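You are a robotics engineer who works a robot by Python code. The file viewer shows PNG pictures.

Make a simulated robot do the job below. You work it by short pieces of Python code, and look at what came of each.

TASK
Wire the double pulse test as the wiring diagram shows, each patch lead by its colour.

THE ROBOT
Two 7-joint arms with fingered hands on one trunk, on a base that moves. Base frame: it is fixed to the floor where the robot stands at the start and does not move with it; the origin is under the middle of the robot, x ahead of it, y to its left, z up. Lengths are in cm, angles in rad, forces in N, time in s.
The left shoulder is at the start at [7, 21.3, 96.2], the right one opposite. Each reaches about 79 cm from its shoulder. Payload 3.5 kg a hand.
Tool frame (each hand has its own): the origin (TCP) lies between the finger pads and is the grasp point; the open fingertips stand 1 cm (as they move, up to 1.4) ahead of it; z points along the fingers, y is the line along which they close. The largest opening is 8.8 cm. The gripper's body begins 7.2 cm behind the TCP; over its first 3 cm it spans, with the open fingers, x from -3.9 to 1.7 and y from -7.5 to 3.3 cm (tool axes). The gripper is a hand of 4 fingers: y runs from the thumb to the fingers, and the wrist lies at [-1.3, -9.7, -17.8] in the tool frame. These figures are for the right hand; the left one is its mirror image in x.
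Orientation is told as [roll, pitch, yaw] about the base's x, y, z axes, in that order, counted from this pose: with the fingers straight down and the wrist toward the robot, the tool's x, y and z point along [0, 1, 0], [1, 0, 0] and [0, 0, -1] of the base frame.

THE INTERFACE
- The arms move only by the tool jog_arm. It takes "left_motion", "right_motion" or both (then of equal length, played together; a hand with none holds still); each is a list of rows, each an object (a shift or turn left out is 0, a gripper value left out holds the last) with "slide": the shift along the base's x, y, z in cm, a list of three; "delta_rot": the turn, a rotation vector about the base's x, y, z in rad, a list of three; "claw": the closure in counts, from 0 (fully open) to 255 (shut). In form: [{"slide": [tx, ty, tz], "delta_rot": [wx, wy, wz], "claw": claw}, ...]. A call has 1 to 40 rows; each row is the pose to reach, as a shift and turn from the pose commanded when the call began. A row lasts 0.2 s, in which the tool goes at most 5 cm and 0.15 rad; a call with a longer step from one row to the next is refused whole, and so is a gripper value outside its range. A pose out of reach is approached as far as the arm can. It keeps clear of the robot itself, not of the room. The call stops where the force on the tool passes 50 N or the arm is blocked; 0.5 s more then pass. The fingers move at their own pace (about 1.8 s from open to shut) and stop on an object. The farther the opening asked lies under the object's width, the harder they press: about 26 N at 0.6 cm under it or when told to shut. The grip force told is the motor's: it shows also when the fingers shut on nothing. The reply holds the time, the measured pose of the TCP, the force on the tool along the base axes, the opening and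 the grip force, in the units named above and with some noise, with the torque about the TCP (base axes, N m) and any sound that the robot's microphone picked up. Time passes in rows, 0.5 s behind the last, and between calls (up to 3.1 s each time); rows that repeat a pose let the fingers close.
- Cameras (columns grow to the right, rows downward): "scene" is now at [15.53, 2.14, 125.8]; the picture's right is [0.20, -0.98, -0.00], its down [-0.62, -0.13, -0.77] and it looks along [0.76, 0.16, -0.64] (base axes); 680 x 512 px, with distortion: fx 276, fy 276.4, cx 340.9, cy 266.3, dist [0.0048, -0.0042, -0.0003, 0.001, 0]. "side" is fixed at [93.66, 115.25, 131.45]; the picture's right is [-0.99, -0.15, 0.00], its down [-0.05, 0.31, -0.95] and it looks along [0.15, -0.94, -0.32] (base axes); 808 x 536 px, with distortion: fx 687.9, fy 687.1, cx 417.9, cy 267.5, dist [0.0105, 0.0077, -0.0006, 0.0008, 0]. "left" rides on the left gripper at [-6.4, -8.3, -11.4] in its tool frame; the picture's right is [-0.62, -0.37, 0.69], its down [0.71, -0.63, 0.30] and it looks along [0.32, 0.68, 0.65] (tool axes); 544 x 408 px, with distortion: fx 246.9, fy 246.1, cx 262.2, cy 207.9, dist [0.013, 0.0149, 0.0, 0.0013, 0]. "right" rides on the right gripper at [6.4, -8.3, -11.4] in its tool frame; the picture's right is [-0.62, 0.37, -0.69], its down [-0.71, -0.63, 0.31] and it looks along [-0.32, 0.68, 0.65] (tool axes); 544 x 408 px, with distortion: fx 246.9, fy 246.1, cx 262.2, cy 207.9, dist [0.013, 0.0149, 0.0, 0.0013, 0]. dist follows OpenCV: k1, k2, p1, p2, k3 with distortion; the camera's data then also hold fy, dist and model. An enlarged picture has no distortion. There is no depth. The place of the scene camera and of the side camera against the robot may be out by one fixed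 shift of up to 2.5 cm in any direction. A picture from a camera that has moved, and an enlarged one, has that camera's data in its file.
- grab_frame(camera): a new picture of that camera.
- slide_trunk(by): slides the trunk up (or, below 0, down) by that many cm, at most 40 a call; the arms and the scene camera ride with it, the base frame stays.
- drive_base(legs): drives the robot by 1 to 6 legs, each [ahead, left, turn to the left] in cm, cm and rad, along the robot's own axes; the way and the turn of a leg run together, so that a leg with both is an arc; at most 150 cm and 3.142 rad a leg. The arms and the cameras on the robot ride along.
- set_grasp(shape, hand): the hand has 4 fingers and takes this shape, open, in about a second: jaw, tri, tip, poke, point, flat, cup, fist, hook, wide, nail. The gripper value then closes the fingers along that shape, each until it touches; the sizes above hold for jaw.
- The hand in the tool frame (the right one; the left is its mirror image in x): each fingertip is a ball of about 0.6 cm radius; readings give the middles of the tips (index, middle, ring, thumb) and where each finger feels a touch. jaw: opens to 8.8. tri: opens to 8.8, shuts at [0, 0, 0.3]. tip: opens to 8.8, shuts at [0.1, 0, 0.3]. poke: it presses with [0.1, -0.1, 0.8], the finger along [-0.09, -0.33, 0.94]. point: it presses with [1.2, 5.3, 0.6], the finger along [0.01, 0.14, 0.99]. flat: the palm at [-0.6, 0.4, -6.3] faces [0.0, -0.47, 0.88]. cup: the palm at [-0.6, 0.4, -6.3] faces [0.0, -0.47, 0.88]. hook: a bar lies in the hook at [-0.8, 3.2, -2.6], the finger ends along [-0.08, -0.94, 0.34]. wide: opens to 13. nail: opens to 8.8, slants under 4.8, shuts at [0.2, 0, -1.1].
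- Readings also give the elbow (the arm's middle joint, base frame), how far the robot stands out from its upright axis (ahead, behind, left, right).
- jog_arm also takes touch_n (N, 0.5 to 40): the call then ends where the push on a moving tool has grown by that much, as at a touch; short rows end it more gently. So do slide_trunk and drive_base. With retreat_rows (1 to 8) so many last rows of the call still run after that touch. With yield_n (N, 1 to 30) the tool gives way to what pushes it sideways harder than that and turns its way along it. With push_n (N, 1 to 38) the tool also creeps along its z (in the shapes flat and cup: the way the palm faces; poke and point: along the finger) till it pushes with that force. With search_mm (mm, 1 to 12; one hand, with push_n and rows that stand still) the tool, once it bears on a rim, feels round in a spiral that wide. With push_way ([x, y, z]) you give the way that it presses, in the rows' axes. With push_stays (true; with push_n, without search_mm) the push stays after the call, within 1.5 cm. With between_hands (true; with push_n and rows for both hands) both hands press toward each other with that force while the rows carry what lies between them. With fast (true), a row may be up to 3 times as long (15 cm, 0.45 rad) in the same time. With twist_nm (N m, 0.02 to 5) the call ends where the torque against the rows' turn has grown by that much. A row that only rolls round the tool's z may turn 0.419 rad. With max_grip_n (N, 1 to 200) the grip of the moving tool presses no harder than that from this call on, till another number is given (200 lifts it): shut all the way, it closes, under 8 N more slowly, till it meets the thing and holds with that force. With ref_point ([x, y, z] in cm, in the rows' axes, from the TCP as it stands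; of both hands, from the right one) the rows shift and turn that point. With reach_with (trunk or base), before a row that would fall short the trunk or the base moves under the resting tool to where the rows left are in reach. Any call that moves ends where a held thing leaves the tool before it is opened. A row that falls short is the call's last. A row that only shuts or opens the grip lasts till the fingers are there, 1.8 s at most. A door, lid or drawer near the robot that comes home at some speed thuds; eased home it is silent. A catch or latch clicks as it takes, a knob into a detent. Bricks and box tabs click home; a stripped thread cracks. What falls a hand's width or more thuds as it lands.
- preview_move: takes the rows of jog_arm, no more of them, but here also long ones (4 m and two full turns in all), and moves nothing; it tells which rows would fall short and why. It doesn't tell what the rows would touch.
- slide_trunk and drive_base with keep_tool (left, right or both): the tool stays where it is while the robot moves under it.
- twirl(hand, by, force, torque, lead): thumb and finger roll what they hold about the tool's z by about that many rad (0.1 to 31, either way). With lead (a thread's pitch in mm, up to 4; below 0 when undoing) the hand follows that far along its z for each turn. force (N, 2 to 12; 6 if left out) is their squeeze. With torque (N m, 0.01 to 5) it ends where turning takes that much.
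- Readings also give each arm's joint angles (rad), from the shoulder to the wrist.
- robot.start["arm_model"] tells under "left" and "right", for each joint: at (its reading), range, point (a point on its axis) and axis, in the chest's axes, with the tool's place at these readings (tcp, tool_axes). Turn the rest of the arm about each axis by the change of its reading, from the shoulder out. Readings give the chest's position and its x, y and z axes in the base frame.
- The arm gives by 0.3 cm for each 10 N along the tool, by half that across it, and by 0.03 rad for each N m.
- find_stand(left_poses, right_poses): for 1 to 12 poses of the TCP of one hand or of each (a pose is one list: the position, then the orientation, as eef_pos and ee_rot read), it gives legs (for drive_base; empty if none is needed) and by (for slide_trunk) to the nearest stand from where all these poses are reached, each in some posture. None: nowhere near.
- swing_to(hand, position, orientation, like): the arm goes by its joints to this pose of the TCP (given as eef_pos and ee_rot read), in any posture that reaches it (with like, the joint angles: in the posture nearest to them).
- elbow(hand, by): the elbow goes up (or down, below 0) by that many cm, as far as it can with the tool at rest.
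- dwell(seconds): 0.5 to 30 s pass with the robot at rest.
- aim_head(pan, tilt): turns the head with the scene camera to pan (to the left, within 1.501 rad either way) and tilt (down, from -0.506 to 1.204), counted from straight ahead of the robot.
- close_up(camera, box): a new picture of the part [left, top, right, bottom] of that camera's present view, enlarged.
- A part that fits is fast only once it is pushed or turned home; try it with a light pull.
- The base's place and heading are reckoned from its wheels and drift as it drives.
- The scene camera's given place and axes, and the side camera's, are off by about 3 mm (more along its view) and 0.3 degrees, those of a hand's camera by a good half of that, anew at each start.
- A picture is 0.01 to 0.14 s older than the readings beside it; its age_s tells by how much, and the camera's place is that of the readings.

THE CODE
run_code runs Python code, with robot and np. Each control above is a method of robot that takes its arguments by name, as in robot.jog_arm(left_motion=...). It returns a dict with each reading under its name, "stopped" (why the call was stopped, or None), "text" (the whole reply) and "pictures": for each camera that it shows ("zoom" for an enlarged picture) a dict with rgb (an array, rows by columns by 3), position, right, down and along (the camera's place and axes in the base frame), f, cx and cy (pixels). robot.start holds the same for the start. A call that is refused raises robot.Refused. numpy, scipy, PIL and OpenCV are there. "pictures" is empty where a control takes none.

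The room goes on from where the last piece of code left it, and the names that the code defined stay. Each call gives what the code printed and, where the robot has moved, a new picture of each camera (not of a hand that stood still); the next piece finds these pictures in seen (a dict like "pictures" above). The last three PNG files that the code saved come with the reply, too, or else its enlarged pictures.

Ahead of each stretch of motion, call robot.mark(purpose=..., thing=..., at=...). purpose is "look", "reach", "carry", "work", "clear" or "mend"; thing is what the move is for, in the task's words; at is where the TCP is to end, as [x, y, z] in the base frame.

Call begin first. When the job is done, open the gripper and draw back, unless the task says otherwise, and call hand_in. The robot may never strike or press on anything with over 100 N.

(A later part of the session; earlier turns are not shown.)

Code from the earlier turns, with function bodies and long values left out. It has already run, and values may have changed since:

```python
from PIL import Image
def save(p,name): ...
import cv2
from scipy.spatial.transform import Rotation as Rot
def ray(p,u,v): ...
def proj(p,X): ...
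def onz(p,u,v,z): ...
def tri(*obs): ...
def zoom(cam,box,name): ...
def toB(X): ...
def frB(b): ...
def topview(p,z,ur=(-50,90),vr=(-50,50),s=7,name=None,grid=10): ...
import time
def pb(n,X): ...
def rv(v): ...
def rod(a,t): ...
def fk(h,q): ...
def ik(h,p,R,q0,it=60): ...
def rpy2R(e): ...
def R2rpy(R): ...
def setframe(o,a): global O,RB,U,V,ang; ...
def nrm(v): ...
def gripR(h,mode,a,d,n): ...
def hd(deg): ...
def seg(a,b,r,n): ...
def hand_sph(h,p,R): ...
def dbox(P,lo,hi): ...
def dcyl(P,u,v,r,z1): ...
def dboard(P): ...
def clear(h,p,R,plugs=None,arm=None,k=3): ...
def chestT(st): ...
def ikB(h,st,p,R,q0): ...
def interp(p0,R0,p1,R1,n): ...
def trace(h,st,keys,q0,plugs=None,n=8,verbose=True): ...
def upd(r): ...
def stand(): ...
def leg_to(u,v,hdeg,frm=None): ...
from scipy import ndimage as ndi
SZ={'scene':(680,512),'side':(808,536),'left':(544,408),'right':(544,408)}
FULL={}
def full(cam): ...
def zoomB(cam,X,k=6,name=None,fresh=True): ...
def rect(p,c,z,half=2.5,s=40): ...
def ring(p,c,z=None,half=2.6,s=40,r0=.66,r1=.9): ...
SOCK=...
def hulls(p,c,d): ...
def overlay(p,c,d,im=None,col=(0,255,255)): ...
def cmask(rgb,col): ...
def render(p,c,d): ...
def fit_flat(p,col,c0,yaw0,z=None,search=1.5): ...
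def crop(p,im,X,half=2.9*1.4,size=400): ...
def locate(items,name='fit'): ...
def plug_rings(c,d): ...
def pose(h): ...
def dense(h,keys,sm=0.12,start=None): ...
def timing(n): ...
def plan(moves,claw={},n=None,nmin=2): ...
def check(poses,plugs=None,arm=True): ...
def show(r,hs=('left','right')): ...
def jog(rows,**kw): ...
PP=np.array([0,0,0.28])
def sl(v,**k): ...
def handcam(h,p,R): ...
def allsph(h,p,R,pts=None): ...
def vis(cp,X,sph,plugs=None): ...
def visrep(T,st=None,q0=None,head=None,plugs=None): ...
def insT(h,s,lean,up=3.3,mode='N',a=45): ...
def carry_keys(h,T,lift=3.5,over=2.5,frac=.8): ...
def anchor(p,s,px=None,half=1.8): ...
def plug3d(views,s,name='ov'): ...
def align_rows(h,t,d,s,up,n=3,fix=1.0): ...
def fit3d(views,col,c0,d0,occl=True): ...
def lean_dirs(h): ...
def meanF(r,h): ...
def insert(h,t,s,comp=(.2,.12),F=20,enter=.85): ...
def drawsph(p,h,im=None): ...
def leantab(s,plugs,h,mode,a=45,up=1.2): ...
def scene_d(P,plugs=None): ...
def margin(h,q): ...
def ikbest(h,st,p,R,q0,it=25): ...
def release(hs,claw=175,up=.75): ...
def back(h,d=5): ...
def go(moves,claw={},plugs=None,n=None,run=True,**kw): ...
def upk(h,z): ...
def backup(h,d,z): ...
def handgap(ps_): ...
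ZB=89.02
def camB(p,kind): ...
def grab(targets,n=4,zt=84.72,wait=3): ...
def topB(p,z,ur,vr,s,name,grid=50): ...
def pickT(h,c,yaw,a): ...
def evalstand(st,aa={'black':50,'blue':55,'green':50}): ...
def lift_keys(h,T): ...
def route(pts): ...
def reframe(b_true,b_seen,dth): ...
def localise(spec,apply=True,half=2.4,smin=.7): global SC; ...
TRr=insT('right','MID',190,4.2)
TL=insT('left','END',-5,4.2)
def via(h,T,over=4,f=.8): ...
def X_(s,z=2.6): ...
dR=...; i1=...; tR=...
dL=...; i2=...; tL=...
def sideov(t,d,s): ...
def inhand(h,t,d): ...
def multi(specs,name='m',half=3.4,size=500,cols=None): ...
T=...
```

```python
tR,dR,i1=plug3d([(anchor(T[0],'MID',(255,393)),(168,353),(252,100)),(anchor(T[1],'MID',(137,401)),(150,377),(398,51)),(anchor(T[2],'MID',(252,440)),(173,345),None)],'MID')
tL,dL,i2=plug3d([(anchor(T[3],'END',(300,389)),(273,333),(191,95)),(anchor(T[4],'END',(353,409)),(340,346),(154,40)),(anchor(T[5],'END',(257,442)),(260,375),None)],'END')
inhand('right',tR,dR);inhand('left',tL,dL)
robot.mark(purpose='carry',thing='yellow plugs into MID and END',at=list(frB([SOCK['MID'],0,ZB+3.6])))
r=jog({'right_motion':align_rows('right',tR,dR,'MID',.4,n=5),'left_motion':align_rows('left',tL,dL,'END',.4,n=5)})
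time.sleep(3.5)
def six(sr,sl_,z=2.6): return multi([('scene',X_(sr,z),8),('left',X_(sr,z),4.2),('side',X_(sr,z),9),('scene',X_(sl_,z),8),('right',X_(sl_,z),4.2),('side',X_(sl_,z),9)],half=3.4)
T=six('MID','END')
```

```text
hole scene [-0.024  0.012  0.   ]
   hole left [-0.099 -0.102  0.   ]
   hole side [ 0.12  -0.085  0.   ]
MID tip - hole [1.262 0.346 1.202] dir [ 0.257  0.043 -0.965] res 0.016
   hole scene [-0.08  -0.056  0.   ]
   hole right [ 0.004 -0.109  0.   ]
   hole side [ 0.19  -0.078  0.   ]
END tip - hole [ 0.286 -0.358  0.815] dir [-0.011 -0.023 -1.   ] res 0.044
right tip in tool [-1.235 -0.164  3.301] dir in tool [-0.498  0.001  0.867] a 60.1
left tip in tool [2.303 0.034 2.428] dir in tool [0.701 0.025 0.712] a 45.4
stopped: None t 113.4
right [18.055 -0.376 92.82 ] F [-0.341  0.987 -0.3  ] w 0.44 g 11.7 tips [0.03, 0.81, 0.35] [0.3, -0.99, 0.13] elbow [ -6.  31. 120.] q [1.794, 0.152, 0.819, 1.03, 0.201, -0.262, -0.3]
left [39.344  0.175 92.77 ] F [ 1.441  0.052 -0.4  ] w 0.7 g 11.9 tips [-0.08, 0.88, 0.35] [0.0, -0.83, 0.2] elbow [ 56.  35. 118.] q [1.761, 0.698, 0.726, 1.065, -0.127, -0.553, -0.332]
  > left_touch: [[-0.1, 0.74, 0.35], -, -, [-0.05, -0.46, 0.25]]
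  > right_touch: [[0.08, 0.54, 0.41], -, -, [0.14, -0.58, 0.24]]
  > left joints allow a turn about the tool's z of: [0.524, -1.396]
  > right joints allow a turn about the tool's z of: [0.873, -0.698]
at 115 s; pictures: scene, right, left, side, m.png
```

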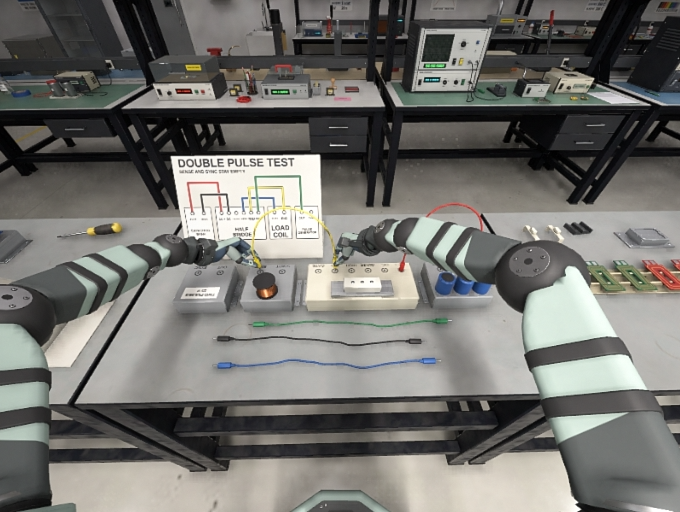

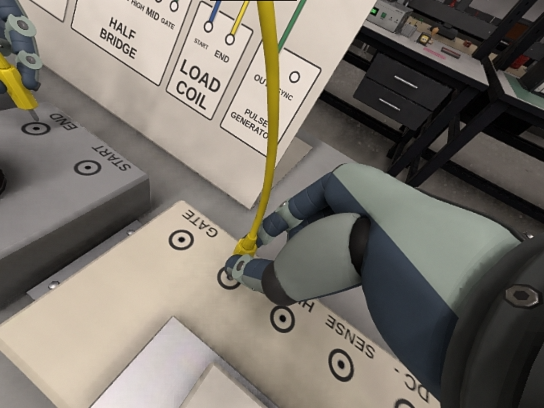

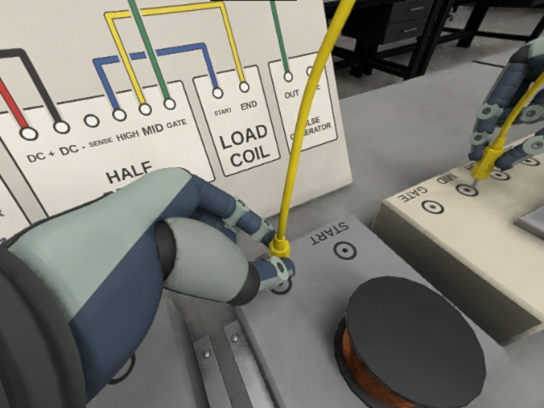

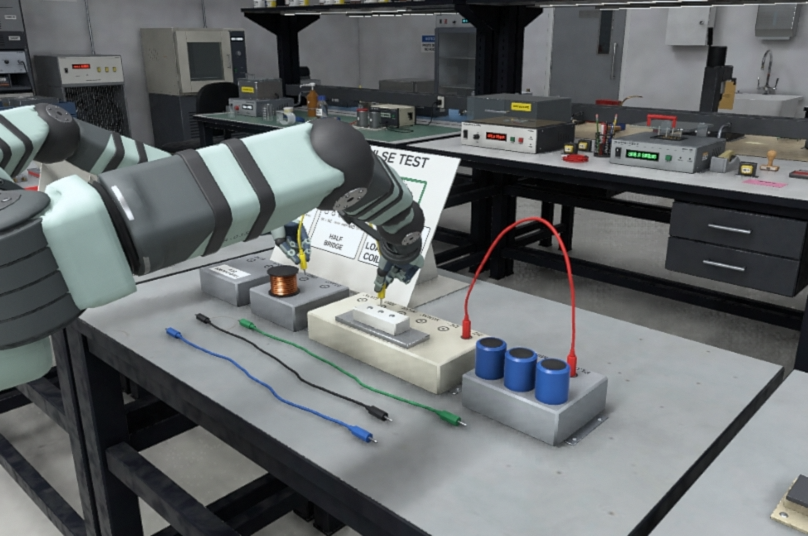

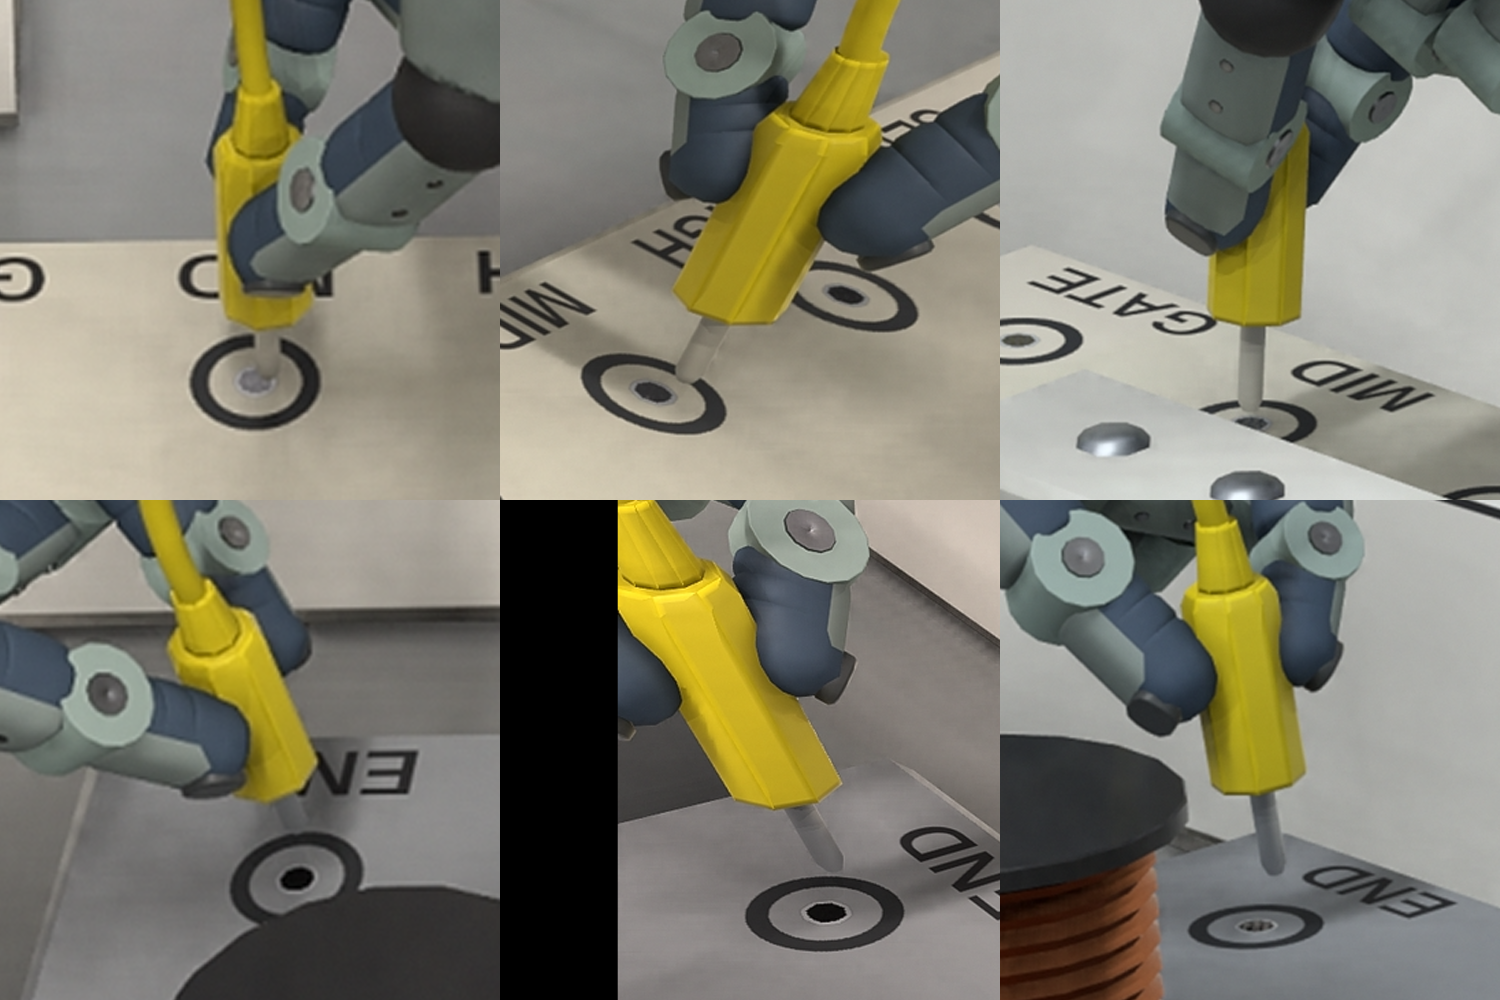

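```python
def drift(T0,i,cam,X,k,col):
    T1=multi([(cam,X,k)],name='chk',half=3.4)[0];a=cmask(T0[i]['rgb'],col)[150:];b=cmask(T1['rgb'],col)[150:]
    return np.round(np.array(ndi.center_of_mass(b))-np.array(ndi.center_of_mass(a)),1)
dr=drift(T,2,'side',X_('MID'),9,'yellow');print('drift px',dr,drift(T,5,'side',X_('END'),9,'yellow'))
tR,dR,i1=plug3d([(anchor(T[0],'MID',(255,383)),(268,378),(257,90)),(anchor(T[1],'MID',(154,392)),(185,379),(360,57)),(anchor(T[2],'MID',(253,424)),(251,410),None)],'MID')
tL,dL,i2=plug3d([(anchor(T[3],'END',(297,379)),(301,334),(192,90)),(anchor(T[4],'END',(326,413)),(336,368),None),(anchor(T[5],'END',(256,426)),(276,372),(215,26))],'END')
inhand('right',tR,dR);inhand('left',tL,dL)
```

```text
drift px [-0.  0.] [-0.  -0.1]
   hole scene [-0.032  0.04   0.   ]
   hole left [-0.104 -0.005  0.   ]
   hole side [ 0.101 -0.093  0.   ]
MID tip - hole [-0.174  0.193  0.255] dir [-0.014  0.096 -0.995] res 0.018
   hole scene [-0.094 -0.025  0.   ]
   hole right [-0.042 -0.048  0.   ]
   hole side [ 0.175 -0.068  0.   ]
END tip - hole [-0.155 -0.266  0.676] dir [-0.062 -0.085 -0.994] res 0.069
right tip in tool [-1.455 -0.501  3.256] dir in tool [-0.498 -0.094  0.862] a 59.6
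left tip in tool [2.029 0.514 2.304] dir in tool [0.66  0.108 0.744] a 48.0
at 115 s; pictures: chk.png
```

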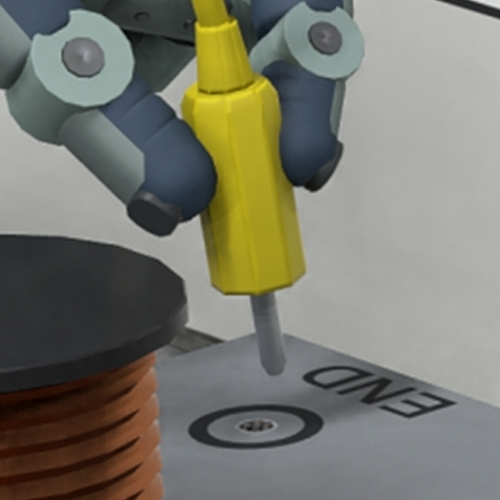

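```python
r=jog({'right_motion':align_rows('right',tR,dR,'MID',.25,n=3,fix=.7),'left_motion':align_rows('left',tL,dL,'END',.45,n=3,fix=.7)})
def series(cam,X,k,n=8,name='ser',half=2.2,size=300,dt=.25):
    f=FULL[cam];u,v=proj(camB(f,cam),X);W,H=SZ[cam];w,h=W/k,H/k;box=[int(u-w/2),int(v-h/2),int(u+w/2),int(v+h/2)];ims=[]
    for i in range(n):
        g=robot.close_up(camera=cam,box=box);p=camB(g['pictures']['zoom'],cam);im=crop(p,p['rgb'],np.array(X),half,size);cv2.putText(im,str(g.get('taken')),(3,15),0,.4,(255,0,0));ims.append(im);time.sleep(dt)
    Image.fromarray(np.vstack([np.hstack(ims[i:i+4]) for i in range(0,n,4)])).save(name+'.png')
t0=time.time();series('side',X_('MID',1.2),9);print(time.time()-t0)
time.sleep(2);T=six('MID','END')
```

```text
stopped: None t 116.4
right [18.058 -0.398 92.84 ] F [-0.328  0.627 -0.2  ] w 0.63 g 11.9 tips [0.03, 0.58, 0.29] [0.02, -1.15, 0.23] elbow [ -7.  31. 120.] q [1.796, 0.182, 0.819, 1.098, 0.154, -0.166, -0.325]
left [39.3    0.168 92.74 ] F [-0.091 -0.558  0.2  ] w 0.76 g 11.3 tips [-0.33, 0.75, 0.31] [-0.12, -0.95, 0.23] elbow [ 55.  35. 119.] q [1.789, 0.654, 0.691, 1.038, -0.059, -0.592, -0.307]
  > left_touch: [[-0.3, 0.75, 0.29], -, -, [-0.14, -0.55, 0.15]]
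  > right_touch: [[0.07, 0.55, 0.34], -, -, [0.01, -0.78, 0.17]]
  > left joints allow a turn about the tool's z of: [0.524, -1.222]
  > right joints allow a turn about the tool's z of: [1.047, -0.698]
10.36641526222229
at 117 s; pictures: scene, right, left, side, ser.png, m.png
```

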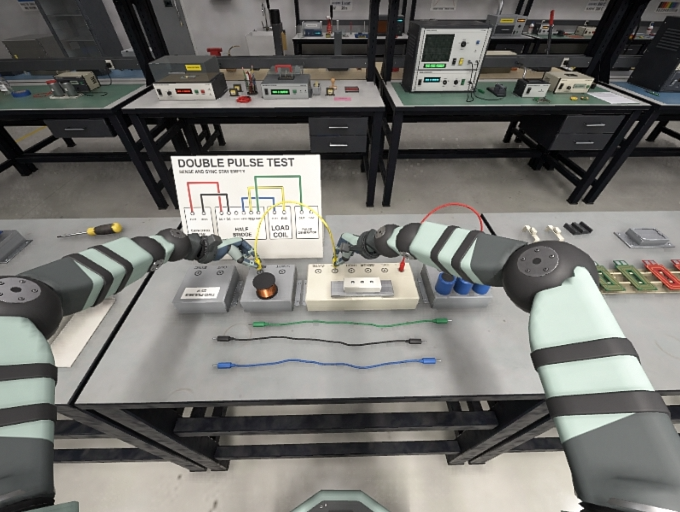

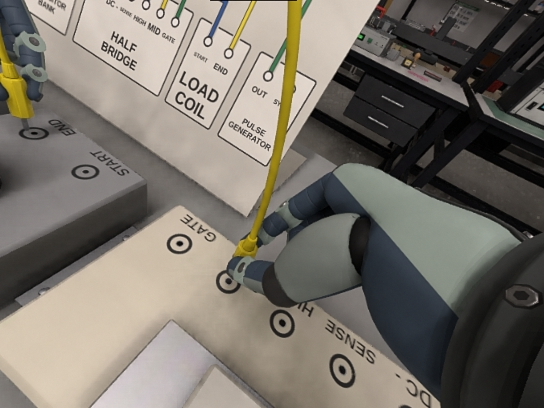

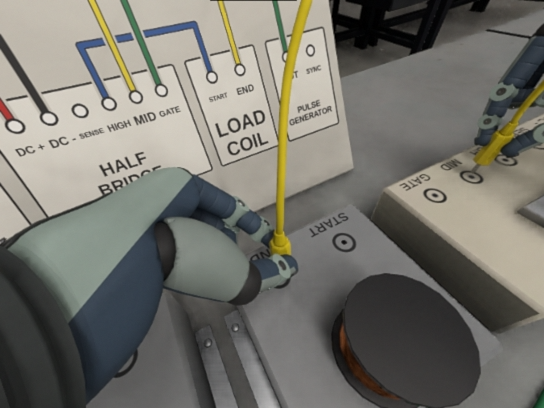

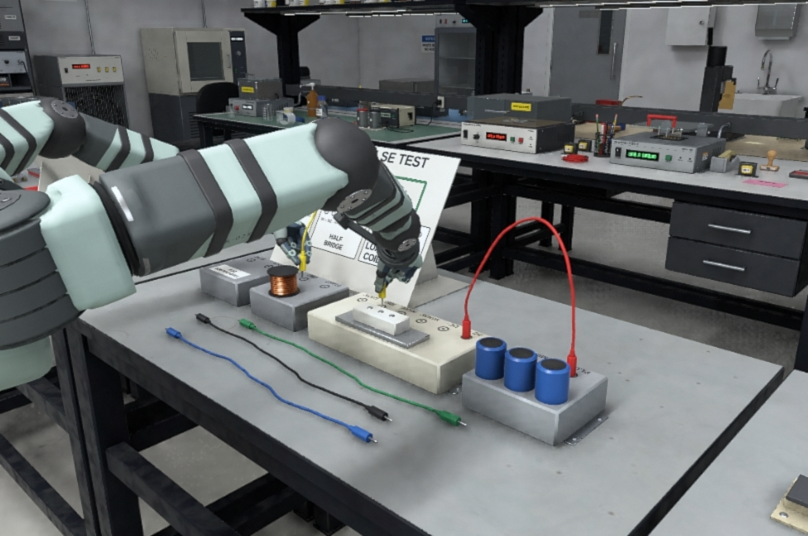

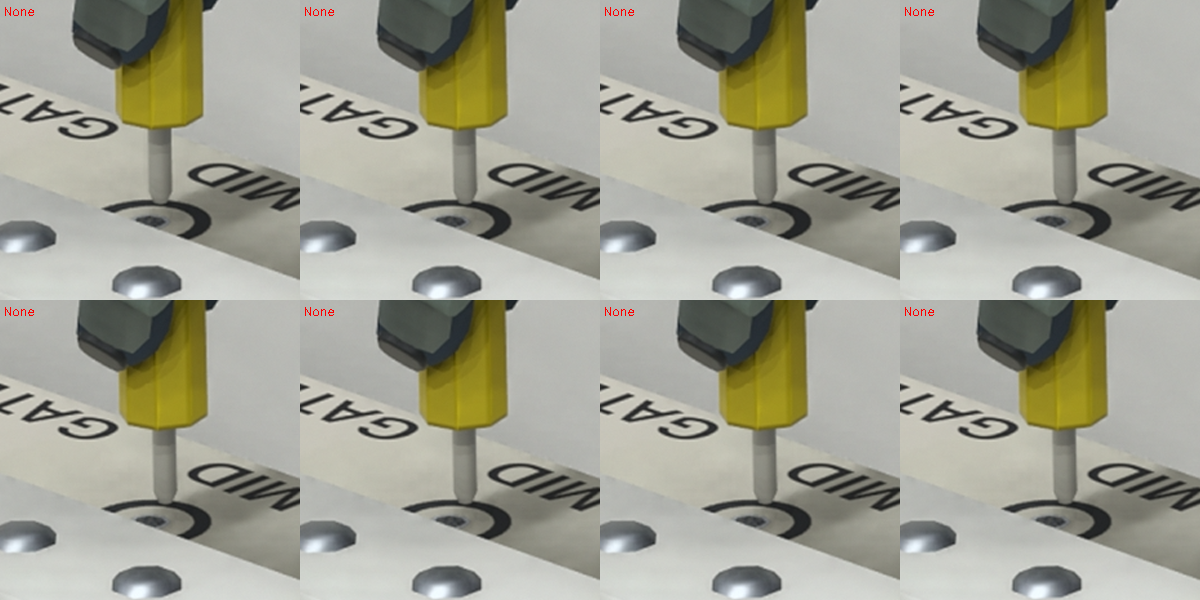

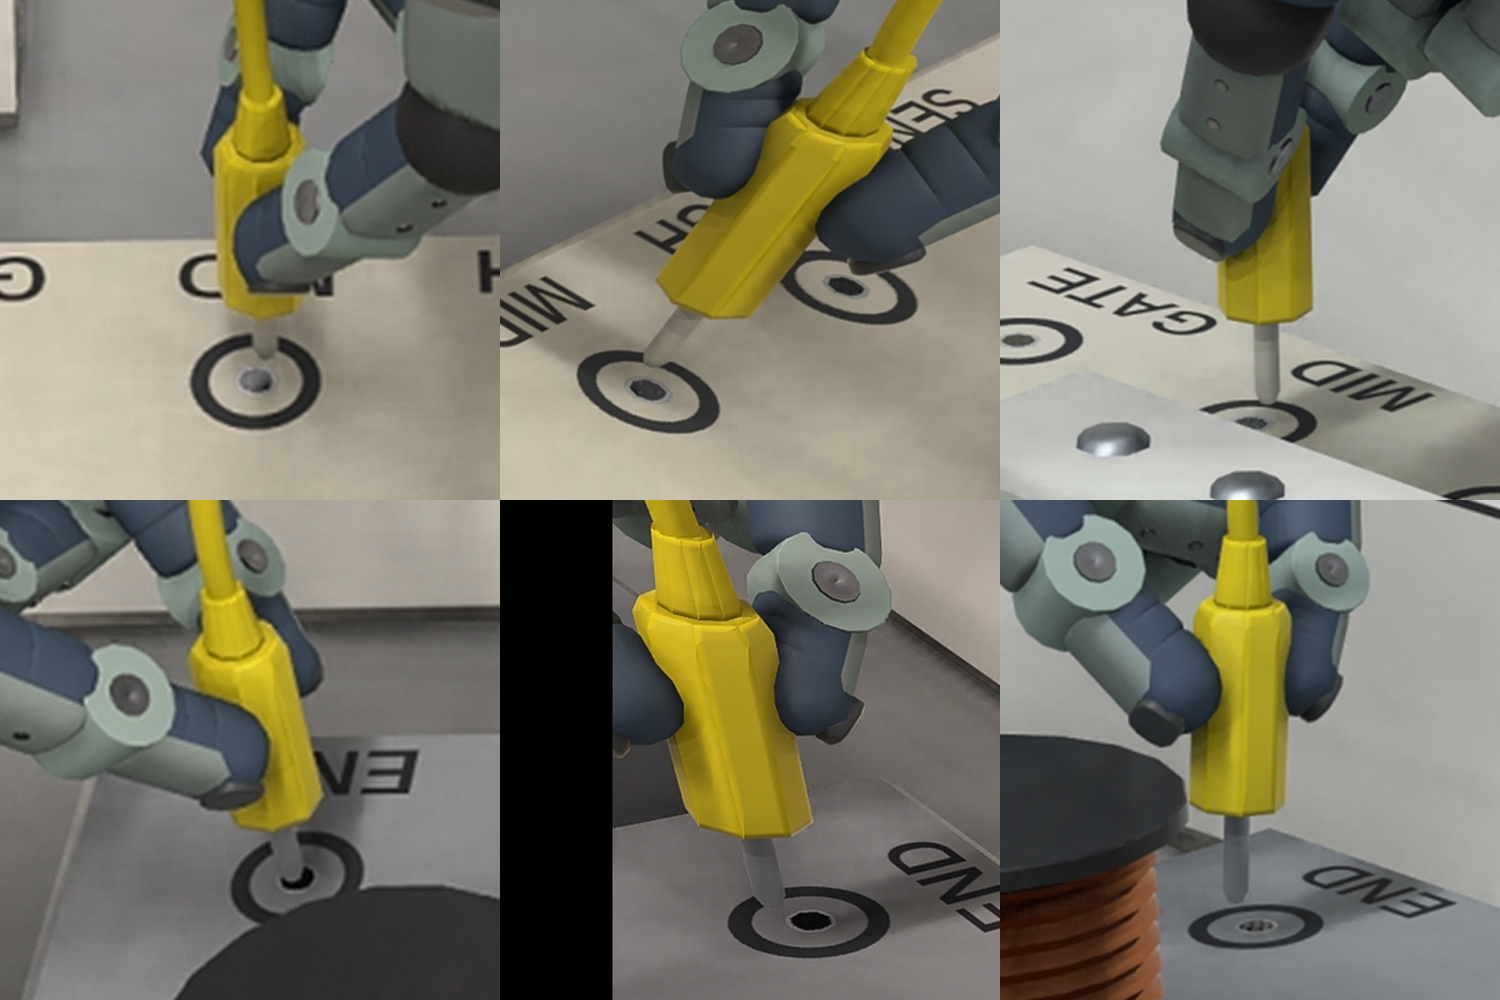

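```python
tR,dR,i1=plug3d([(anchor(T[0],'MID',(256,382)),(266,357),(261,94)),(anchor(T[1],'MID',(148,391)),(149,362),(389,58)),(anchor(T[2],'MID',(253,424)),(268,403),None)],'MID')
tL,dL,i2=plug3d([(anchor(T[3],'END',(297,379)),(292,376),(224,95)),(anchor(T[4],'END',(310,421)),(274,407),(182,33)),(anchor(T[5],'END',(256,426)),(236,401),(243,42))],'END')
inhand('right',tR,dR);inhand('left',tL,dL)
def enter(h,t,s,depth=.8,touch=5):
    e=np.array([SOCK[s],0,ZB])-t;dz=-e[2]+depth;z0=max(0,-e[2]-.15)
    return jog({h+'_motion':[sl([e[0],e[1],-z]) for z in (z0*.5,z0,z0+(dz-z0)*.35,z0+(dz-z0)*.7,dz)]},touch_n=touch)
def seat(h,comp=(.2,.12),F=20,n=10):
    l,th=lean_dirs(h);c=l*comp[0]+th*comp[1]
    return jog({h+'_motion':[sl(c*min(1,(k+1)/4)) for k in range(n)]},push_n=F,push_way=[0,0,-1])
robot.mark(purpose='work',thing='yellow plug into MID',at=list(frB([SOCK['MID'],0,ZB+2])))
z0=pose('right')[0][2];r=enter('right',tR,'MID');print('went',z0-pose('right')[0][2])
T2=multi([('scene',X_('MID'),8),('left',X_('MID'),4.2),('side',X_('MID'),9)],size=400)
```

```text
hole scene [-0.044  0.032  0.   ]
   hole left [-0.084  0.037  0.   ]
   hole side [ 0.101 -0.093  0.   ]
MID tip - hole [-0.121 -0.225  0.245] dir [ 0.007 -0.007 -1.   ] res 0.035
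   hole scene [-0.092 -0.015 -0.   ]
   hole right [-0.125  0.057  0.   ]
   hole side [ 0.175 -0.068  0.   ]
END tip - hole [-0.12   0.404  0.433] dir [ 0.008  0.084 -0.996] res 0.039
right tip in tool [-1.486 -0.344  3.254] dir in tool [-0.498 -0.057  0.865] a 59.9
left tip in tool [2.098 0.067 2.545] dir in tool [0.673 0.003 0.739] a 47.7
stopped: None t 118.2
right [18.25  -0.099 92.03 ] F [-0.432  0.429  3.8  ] w 0.64 g 21.7 tips [0.03, 0.58, 0.29] [0.02, -1.15, 0.23] elbow [ -7.  32. 120.] q [1.778, 0.185, 0.836, 1.1, 0.161, -0.152, -0.342]
  > left_touch: [[-0.4, 0.72, 0.29], -, -, [-0.23, -0.5, 0.17]]
  > right_touch: [[0.13, 0.56, 0.26], -, -, [0.13, -0.72, 0.27]]
  > right joints allow a turn about the tool's z of: [1.047, -0.698]
went 0.8100000000000023
at 118 s; pictures: scene, right, side, m.png
```

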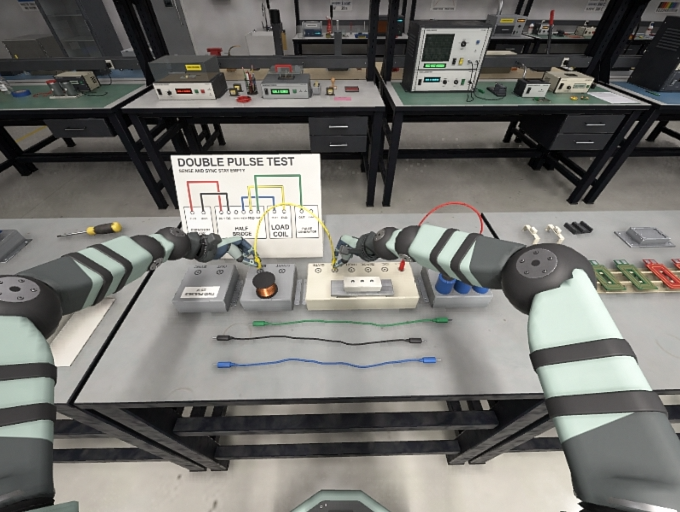

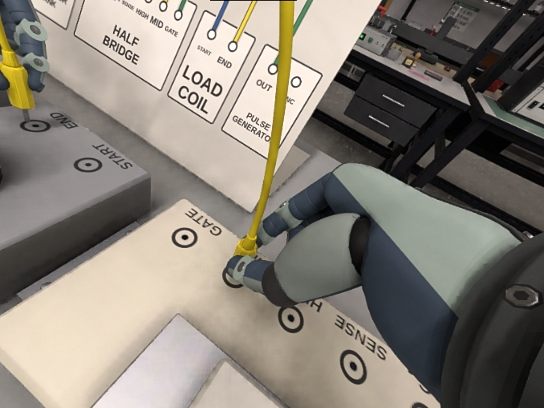

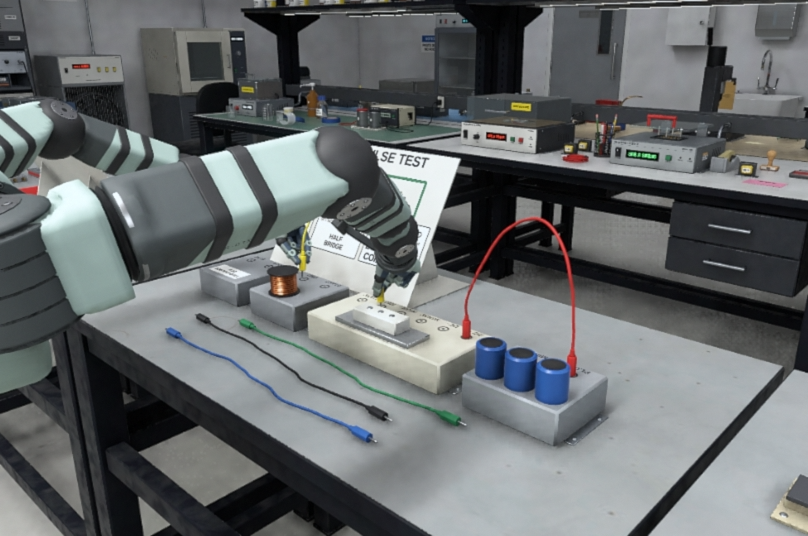

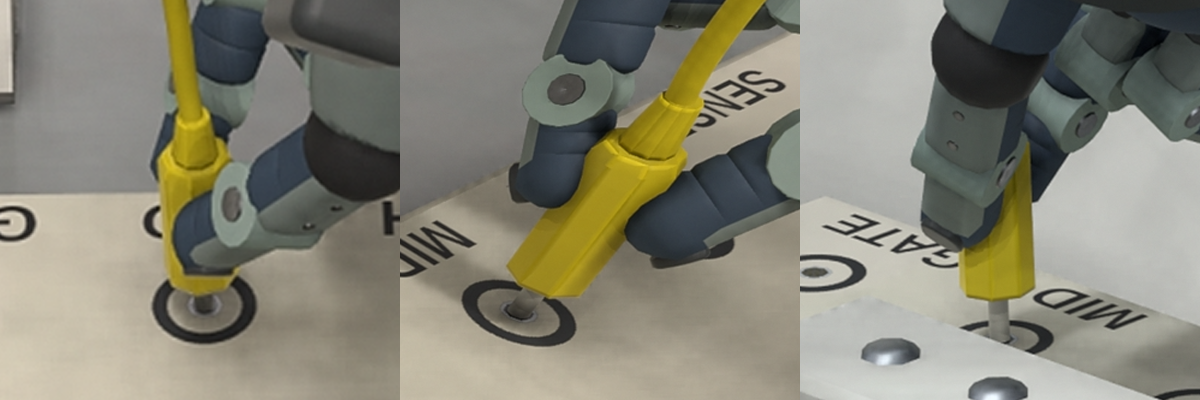

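```python
r=seat('right',comp=(.2,.12))
time.sleep(3);T=six('MID','END')
```

```text
stopped: None t 120.5
right [18.13  -0.137 90.83 ] F [ 0.448  1.431 20.2  ] w 0.46 g 26.0 tips [0.03, 0.58, 0.29] [0.12, -0.97, 0.07] elbow [ -7.  31. 118.] q [1.742, 0.182, 0.826, 1.072, 0.127, -0.143, -0.354]
  > left_mean force: [-0.07, 0.1, -0.25]
  > left_touch: [[-0.23, 0.7, 0.31], -, -, [-0.18, -0.47, 0.2]]
  > right_mean force: [0.78, 0.5, 16.81]
  > right_touch: [[0.11, 0.48, 0.28], -, -, [0.2, -0.69, 0.24]]
  > right joints allow a turn about the tool's z of: [1.047, -0.698]
  > heard: snap
at 121 s; pictures: scene, right, side, m.png
```

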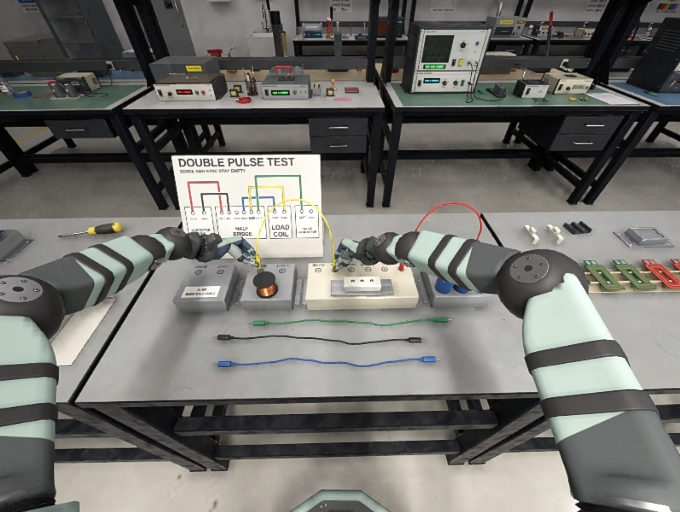

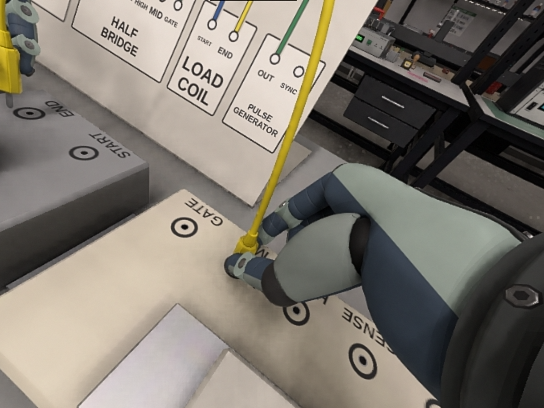

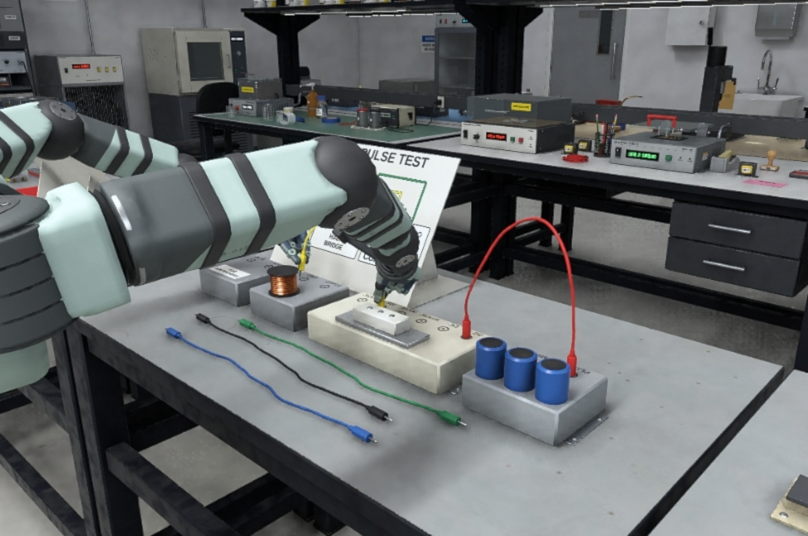

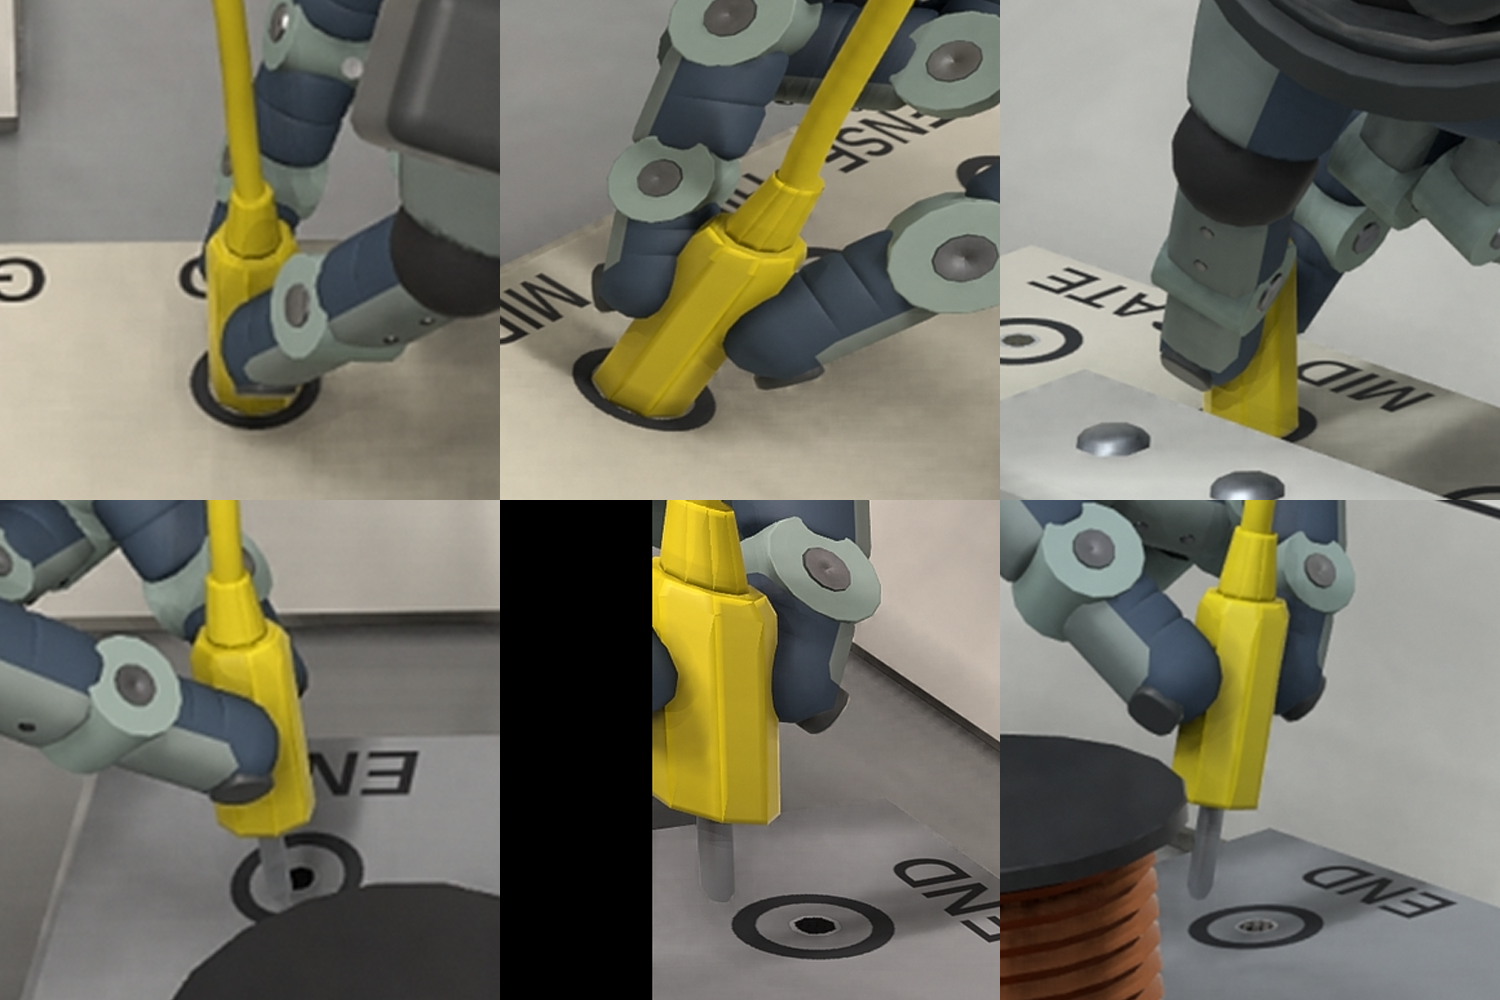

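```python
tL,dL,i2=plug3d([(anchor(T[3],'END',(297,379)),(281,402),(229,78)),(anchor(T[4],'END',(314,426)),(219,400),(198,6)),(anchor(T[5],'END',(256,426)),(203,397),(256,34))],'END')
inhand('left',tL,dL);p_,R_=pose('left');print(Rot.from_matrix(R_@TL[1].T).as_rotvec(),p_+R_@PP-[SOCK['END'],0,ZB])
Image.fromarray(np.hstack(i2)).save('ov.png')
```

```text
hole scene [-0.088 -0.033  0.   ]
   hole right [-0.004 -0.059  0.   ]
   hole side [ 0.175 -0.068  0.   ]
END tip - hole [-0.141  1.048  0.663] dir [ 0.02   0.236 -0.972] res 0.049
left tip in tool [ 1.949 -0.452  2.469] dir in tool [ 0.664 -0.152  0.732] a 47.1
[ 0.082 -0.055 -0.003] [-0.172  0.347  3.544]
at 121 s; pictures: ov.png
```

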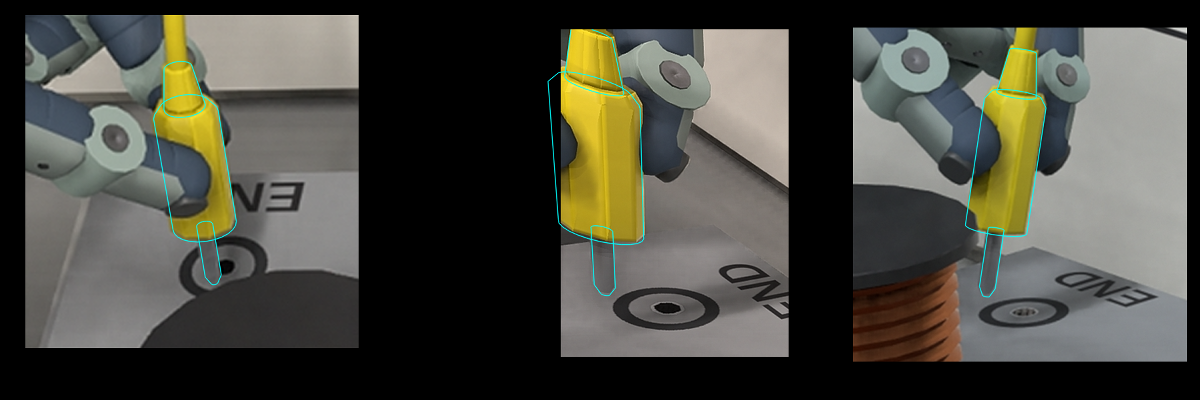

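```python
robot.mark(purpose='carry',thing='yellow plug into END',at=list(frB([SOCK['END'],0,ZB+3.4])))
r=jog({'left_motion':align_rows('left',tL,dL,'END',.35,n=5,fix=.45)})
time.sleep(3.5)
def three(s,other,z=2.6): return multi([('scene',X_(s,z),8),(other,X_(s,z),4.2),('side',X_(s,z),9)],half=3.4)
T=three('END','right')
```

```text
stopped: None t 123.1
left [39.507 -0.496 92.52 ] F [-0.058  0.081  0.1  ] w 0.71 g 12.1 tips [-0.31, 0.77, 0.33] [-0.08, -1.0, 0.29] elbow [ 55.  35. 117.] q [1.747, 0.674, 0.716, 1.031, -0.14, -0.529, -0.356]
  > left_touch: [[-0.32, 0.61, 0.3], -, -, [-0.15, -0.53, 0.24]]
  > right_touch: [[0.07, 0.49, 0.34], -, -, [0.16, -0.64, 0.13]]
  > left joints allow a turn about the tool's z of: [0.524, -1.396]
at 123 s; pictures: scene, left, side, m.png
```

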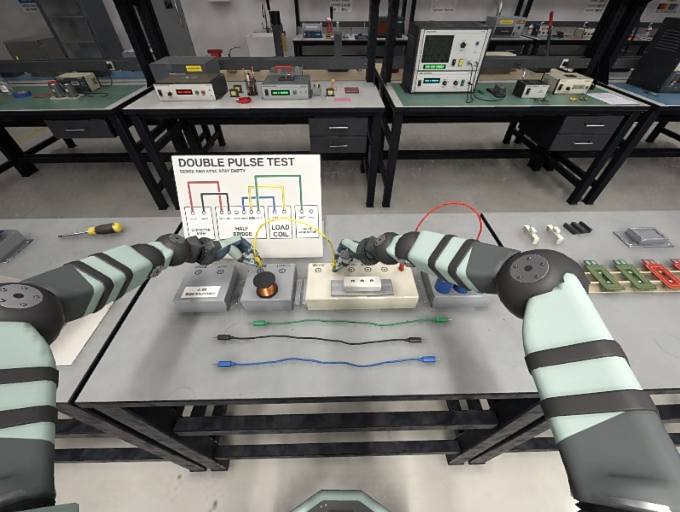

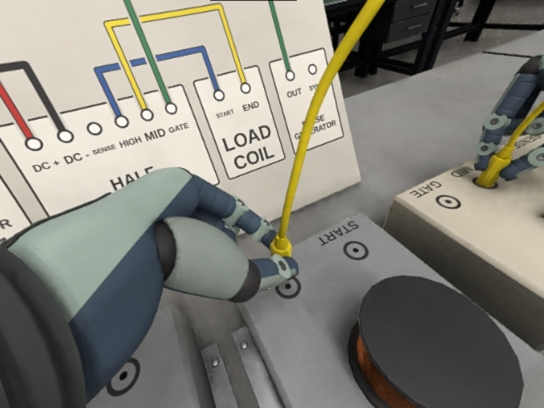

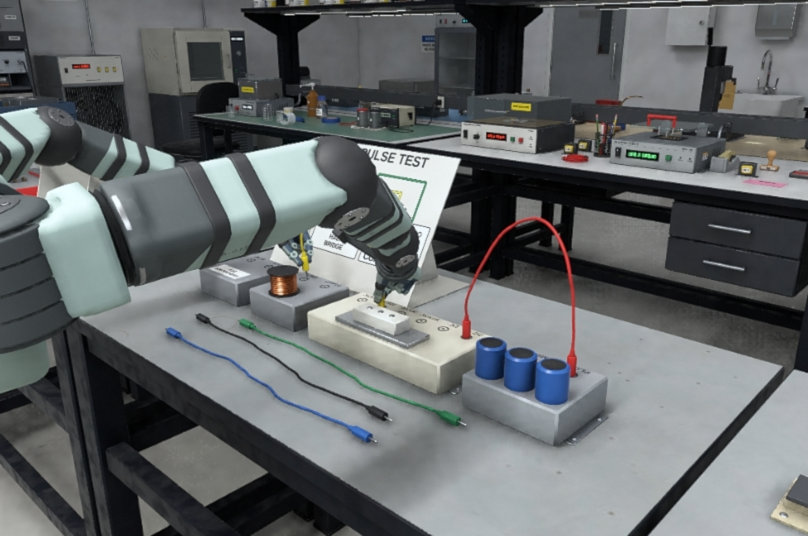

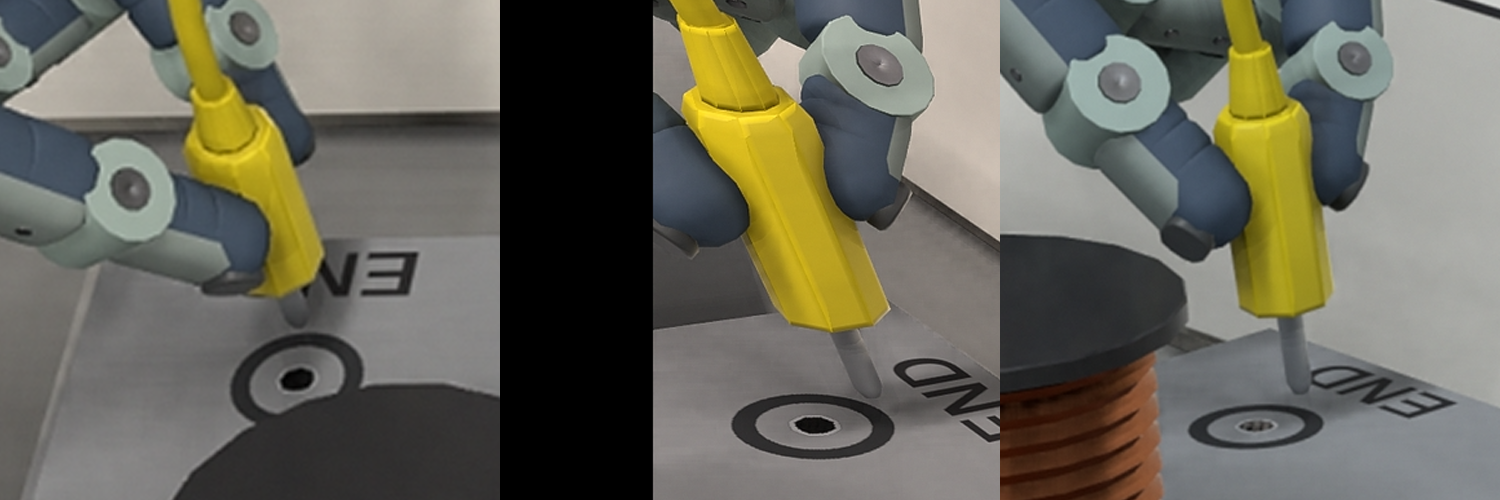

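```python
tL,dL,i2=plug3d([(anchor(T[0],'END',(297,379)),(300,324),(212,90)),(anchor(T[1],'END',(314,425)),(373,396),(204,20)),(anchor(T[2],'END',(256,426)),(300,391),(250,49))],'END')
inhand('left',tL,dL)
e=np.array([SOCK['END'],0,ZB+.18])-tL
r=jog({'left_motion':[sl(e*s) for s in(.1,.3,.55,.8,.95,1)]})
time.sleep(3.5);T=three('END','right')
```

```text
hole scene [-0.085 -0.048  0.   ]
   hole right [ 0.015 -0.07   0.   ]
   hole side [ 0.175 -0.068  0.   ]
END tip - hole [ 0.032 -0.839  0.226] dir [-0.014 -0.106 -0.994] res 0.04
left tip in tool [2.094 0.297 2.531] dir in tool [0.669 0.088 0.738] a 47.5
stopped: None t 124.7
left [39.523  0.354 92.32 ] F [ 0.188 -0.604 -0.4  ] w 0.74 g 11.4 tips [-0.31, 0.77, 0.33] [-0.19, -0.97, 0.23] elbow [ 56.  35. 118.] q [1.773, 0.698, 0.698, 1.094, -0.138, -0.497, -0.367]
  > left_touch: [[-0.32, 0.63, 0.23], -, -, [-0.2, -0.59, 0.34]]
  > right_touch: [[0.1, 0.49, 0.27], -, -, [0.18, -0.65, 0.2]]
  > left joints allow a turn about the tool's z of: [0.698, -1.571]
at 125 s; pictures: scene, left, side, m.png
```

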